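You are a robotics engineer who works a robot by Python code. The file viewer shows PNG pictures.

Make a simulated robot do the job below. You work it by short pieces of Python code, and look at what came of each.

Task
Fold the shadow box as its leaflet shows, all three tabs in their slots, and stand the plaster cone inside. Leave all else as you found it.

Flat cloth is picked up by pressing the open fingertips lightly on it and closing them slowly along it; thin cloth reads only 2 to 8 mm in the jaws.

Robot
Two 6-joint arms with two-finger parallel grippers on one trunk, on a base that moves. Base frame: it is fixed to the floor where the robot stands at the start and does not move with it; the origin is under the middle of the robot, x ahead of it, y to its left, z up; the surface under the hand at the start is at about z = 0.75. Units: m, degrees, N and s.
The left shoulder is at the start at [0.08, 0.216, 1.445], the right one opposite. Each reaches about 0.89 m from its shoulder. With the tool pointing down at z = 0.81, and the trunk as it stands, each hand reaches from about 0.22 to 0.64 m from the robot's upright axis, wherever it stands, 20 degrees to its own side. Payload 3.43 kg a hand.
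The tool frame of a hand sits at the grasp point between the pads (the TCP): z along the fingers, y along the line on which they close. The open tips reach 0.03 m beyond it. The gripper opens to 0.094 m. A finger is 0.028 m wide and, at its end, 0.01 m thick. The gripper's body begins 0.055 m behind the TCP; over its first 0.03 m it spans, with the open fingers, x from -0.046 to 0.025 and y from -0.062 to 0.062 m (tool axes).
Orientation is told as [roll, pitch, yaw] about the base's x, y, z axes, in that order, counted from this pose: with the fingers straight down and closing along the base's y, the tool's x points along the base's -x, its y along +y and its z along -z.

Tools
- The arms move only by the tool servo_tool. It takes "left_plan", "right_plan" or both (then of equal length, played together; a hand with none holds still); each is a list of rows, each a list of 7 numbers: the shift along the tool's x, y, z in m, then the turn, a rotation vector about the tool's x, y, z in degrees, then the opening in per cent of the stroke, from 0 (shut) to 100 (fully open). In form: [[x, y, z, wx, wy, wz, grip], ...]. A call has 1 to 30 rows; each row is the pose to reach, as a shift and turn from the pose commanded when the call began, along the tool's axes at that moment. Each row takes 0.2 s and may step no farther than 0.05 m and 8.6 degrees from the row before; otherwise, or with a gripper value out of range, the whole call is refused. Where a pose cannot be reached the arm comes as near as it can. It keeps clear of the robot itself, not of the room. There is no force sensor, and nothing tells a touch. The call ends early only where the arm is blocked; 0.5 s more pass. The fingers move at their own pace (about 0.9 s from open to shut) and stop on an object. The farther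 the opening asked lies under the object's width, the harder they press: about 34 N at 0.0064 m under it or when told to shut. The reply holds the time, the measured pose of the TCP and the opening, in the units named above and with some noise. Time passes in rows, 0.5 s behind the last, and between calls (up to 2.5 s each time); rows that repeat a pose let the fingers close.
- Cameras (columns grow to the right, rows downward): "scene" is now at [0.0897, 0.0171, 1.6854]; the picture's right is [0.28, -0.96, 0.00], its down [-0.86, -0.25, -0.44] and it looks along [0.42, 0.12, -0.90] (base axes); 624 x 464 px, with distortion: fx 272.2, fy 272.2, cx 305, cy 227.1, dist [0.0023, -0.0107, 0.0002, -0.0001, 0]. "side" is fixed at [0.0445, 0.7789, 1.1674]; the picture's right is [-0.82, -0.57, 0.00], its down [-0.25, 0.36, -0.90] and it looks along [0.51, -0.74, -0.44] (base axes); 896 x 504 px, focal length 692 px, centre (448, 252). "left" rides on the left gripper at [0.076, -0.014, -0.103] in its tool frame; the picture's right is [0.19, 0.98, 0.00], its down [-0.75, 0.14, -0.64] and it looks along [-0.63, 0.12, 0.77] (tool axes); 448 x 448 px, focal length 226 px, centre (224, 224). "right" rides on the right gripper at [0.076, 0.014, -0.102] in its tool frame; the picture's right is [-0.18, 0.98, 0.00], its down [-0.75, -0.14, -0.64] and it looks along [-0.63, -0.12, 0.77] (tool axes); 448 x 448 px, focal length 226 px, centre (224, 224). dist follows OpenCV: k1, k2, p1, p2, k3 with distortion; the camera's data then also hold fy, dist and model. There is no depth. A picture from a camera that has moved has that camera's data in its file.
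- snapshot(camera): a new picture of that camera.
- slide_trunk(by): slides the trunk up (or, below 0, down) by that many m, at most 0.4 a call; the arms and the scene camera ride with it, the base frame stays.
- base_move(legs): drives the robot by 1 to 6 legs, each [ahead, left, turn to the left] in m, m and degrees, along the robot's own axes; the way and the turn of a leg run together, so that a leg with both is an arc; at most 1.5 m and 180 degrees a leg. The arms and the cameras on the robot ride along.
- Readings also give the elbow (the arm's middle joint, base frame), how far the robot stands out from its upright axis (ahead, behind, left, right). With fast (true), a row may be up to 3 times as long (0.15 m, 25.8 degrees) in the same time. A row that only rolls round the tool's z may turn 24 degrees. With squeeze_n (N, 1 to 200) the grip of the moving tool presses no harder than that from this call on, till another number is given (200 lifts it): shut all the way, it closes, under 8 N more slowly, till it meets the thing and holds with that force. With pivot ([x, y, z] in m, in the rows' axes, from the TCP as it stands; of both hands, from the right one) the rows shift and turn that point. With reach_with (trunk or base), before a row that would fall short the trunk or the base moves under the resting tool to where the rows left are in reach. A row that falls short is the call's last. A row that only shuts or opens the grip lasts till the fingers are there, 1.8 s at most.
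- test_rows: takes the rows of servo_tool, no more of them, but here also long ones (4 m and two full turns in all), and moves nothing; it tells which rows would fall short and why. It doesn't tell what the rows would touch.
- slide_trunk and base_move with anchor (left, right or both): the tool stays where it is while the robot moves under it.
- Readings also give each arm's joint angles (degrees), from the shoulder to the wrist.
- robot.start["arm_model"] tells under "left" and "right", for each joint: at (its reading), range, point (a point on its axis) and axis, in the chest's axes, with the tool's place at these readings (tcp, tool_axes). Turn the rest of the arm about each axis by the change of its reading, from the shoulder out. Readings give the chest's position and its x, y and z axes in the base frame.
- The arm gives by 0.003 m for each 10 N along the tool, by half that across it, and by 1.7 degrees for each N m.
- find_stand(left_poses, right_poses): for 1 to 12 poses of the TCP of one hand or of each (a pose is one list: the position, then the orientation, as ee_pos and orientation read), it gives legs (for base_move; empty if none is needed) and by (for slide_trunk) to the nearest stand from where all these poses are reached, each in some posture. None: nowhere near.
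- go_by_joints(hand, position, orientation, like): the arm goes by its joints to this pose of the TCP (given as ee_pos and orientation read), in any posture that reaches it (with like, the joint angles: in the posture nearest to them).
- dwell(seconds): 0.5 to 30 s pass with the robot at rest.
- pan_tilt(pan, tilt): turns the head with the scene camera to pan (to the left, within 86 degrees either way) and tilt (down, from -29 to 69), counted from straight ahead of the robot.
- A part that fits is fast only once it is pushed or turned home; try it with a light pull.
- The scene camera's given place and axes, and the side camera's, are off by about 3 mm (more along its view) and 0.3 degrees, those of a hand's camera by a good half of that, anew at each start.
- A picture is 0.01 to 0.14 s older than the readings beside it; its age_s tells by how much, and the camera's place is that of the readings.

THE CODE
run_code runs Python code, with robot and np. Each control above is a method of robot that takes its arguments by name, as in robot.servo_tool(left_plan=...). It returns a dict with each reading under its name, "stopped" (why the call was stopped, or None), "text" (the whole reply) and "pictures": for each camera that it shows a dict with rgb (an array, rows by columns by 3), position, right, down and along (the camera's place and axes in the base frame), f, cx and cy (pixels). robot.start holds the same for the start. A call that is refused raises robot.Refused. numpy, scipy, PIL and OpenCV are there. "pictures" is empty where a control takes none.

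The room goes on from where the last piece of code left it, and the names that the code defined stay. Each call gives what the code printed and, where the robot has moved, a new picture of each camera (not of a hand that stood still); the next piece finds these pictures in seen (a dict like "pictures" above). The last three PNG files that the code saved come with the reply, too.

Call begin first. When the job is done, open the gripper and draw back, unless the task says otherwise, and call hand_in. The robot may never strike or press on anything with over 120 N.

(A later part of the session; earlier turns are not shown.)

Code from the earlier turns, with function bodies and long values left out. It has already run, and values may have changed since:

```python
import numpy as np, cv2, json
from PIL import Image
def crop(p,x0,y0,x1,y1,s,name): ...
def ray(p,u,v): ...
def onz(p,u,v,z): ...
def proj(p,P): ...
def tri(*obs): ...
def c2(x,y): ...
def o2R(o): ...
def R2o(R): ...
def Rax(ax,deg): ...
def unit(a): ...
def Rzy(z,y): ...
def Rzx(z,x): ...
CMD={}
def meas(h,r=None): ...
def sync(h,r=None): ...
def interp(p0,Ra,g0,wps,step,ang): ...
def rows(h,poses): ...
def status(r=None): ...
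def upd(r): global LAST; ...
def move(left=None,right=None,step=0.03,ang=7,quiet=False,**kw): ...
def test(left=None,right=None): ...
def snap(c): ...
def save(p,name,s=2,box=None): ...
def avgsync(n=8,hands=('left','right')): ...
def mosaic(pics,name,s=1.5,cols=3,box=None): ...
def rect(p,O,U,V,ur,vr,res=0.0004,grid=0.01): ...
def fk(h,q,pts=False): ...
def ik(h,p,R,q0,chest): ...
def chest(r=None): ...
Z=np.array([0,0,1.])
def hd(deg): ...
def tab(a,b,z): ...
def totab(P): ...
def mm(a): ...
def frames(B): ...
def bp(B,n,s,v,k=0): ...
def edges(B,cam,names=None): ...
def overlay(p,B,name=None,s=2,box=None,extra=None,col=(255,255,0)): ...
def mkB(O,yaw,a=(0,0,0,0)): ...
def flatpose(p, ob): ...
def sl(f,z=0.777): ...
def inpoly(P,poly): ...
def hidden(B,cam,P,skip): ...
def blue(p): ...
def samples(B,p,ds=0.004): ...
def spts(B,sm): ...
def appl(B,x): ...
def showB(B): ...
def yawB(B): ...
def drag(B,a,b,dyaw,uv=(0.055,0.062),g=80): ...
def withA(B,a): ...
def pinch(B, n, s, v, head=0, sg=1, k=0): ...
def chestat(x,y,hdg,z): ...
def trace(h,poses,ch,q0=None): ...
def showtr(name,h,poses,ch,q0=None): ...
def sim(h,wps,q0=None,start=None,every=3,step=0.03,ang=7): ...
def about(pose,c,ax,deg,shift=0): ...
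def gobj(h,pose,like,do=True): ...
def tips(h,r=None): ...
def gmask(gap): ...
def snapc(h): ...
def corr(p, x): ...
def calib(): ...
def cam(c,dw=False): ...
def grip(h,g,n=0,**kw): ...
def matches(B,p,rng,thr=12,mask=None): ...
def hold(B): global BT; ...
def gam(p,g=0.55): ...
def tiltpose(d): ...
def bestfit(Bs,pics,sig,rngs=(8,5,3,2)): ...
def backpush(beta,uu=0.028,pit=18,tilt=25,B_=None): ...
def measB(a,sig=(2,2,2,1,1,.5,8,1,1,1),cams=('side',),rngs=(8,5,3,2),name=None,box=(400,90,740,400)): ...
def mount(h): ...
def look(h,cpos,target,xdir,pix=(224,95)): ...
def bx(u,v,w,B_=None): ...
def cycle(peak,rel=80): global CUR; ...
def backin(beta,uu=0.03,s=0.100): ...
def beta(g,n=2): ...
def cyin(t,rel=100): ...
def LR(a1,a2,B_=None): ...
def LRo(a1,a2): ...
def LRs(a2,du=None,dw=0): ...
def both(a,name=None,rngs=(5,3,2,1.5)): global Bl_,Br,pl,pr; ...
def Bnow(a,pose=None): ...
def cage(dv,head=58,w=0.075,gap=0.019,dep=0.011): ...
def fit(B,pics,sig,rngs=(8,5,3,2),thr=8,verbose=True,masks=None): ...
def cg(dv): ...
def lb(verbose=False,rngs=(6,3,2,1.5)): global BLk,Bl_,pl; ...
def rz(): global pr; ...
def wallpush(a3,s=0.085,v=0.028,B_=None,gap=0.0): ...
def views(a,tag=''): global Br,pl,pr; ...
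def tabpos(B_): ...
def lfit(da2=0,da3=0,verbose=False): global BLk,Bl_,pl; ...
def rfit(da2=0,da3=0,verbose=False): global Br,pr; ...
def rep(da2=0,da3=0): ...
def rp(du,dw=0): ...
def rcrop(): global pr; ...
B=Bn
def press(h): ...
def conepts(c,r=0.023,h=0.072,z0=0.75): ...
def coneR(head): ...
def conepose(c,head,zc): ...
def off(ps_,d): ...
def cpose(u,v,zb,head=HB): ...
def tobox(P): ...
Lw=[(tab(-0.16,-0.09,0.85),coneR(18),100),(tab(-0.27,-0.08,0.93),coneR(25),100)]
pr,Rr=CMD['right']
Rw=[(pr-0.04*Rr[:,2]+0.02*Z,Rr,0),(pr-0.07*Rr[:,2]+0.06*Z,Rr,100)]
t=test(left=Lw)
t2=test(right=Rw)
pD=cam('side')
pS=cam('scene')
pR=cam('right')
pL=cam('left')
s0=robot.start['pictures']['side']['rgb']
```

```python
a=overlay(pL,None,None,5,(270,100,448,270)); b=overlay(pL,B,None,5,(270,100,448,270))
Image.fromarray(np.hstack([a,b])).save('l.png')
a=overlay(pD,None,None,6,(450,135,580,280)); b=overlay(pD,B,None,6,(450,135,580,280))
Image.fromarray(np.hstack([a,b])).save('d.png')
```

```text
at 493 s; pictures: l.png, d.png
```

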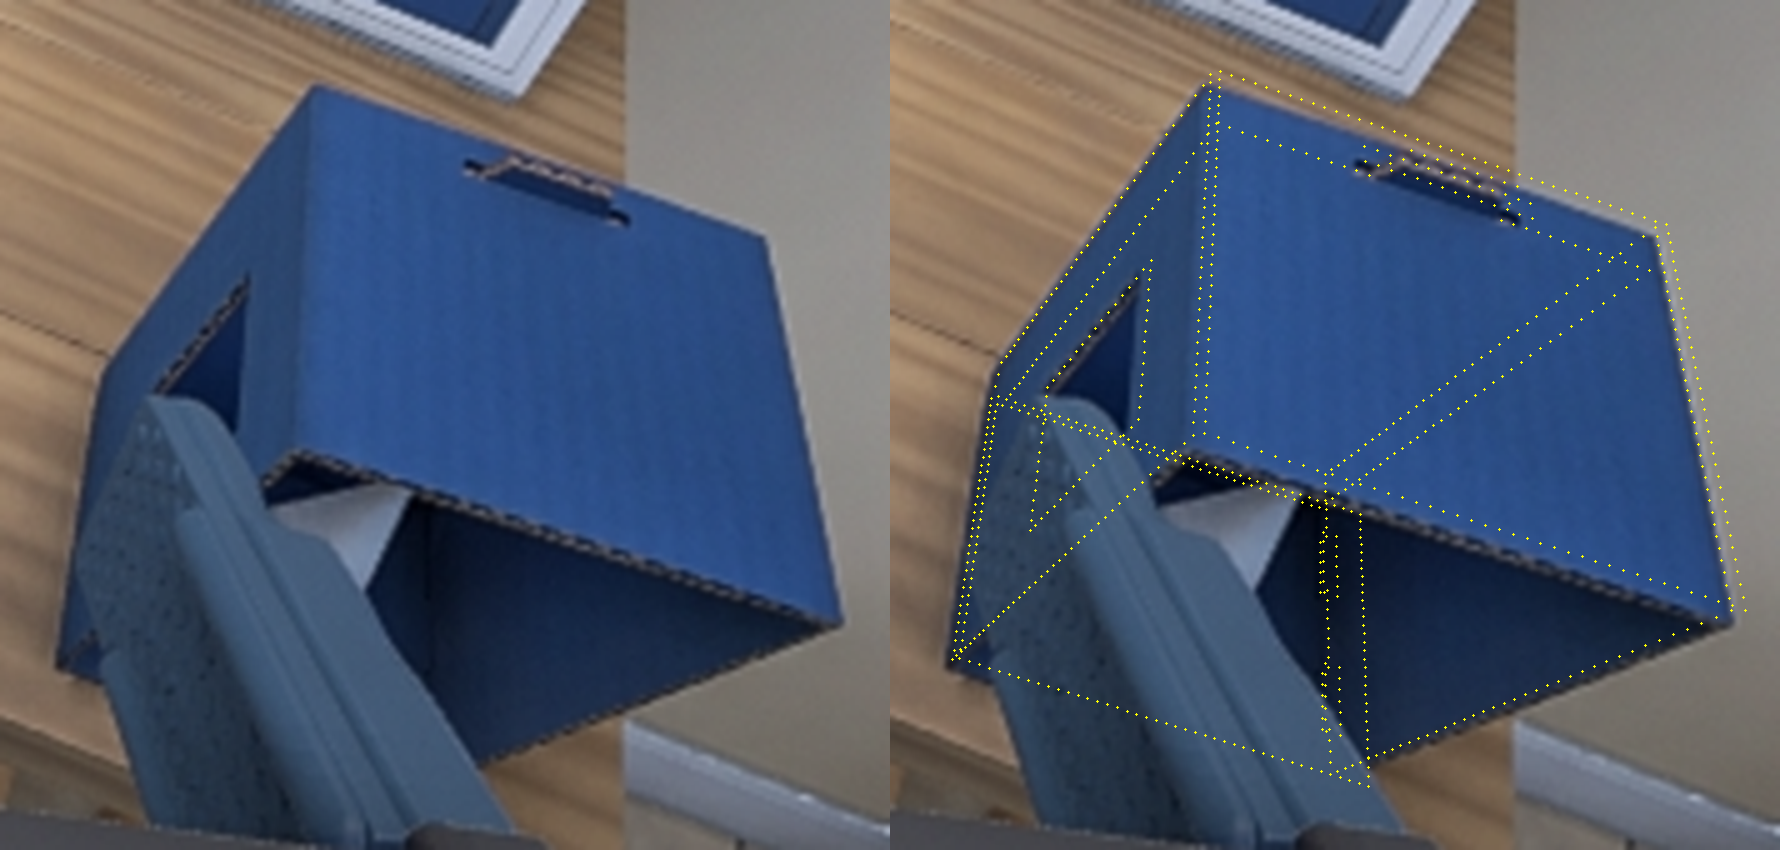

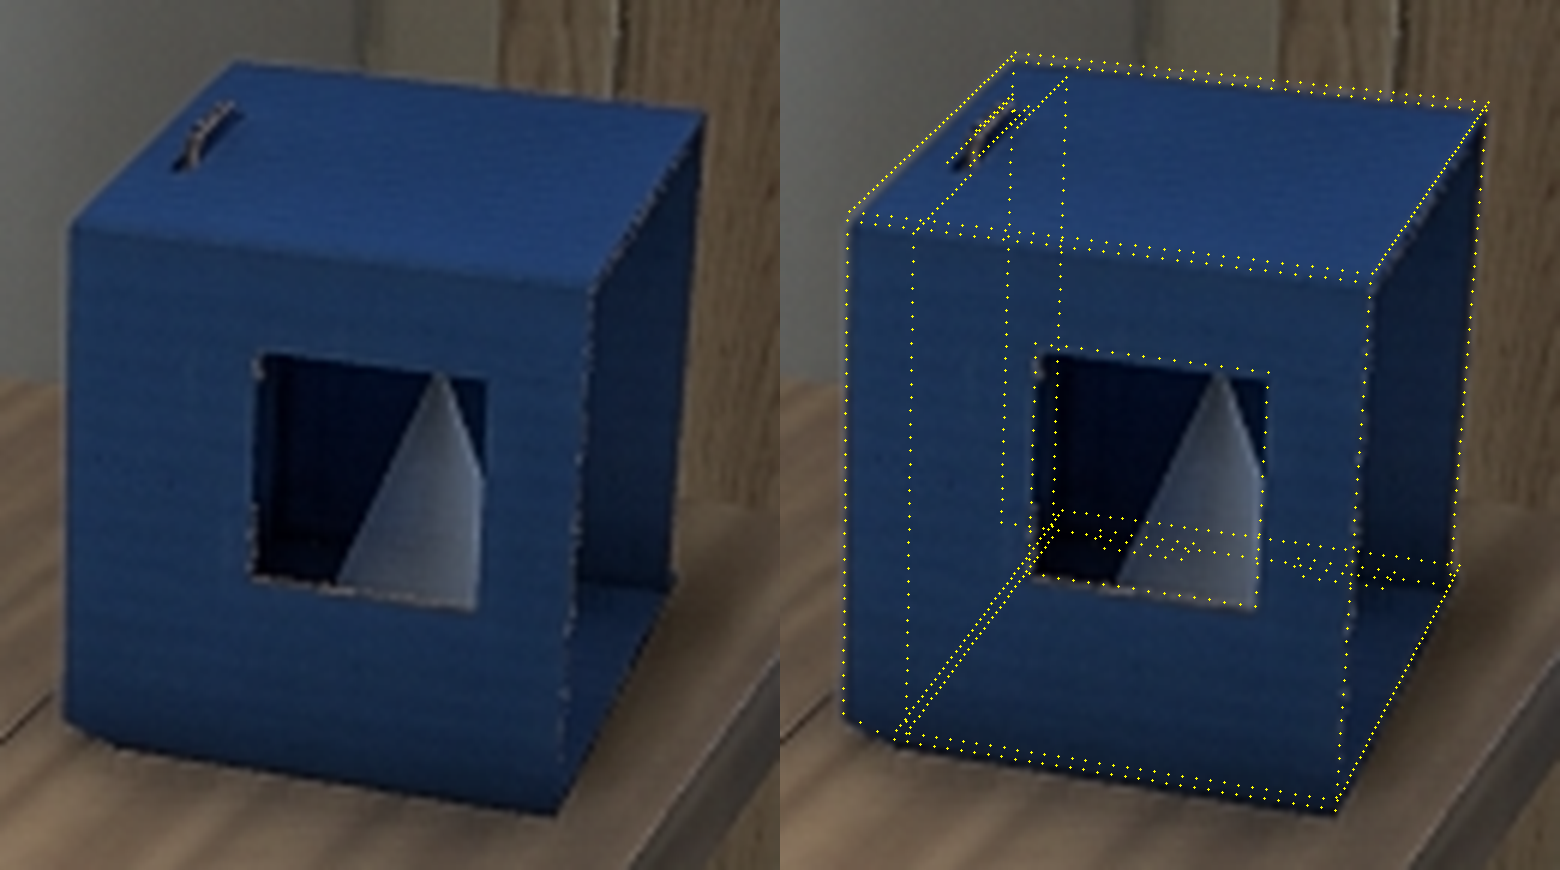

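Request:
hand_in()

```text
Handed in.
```

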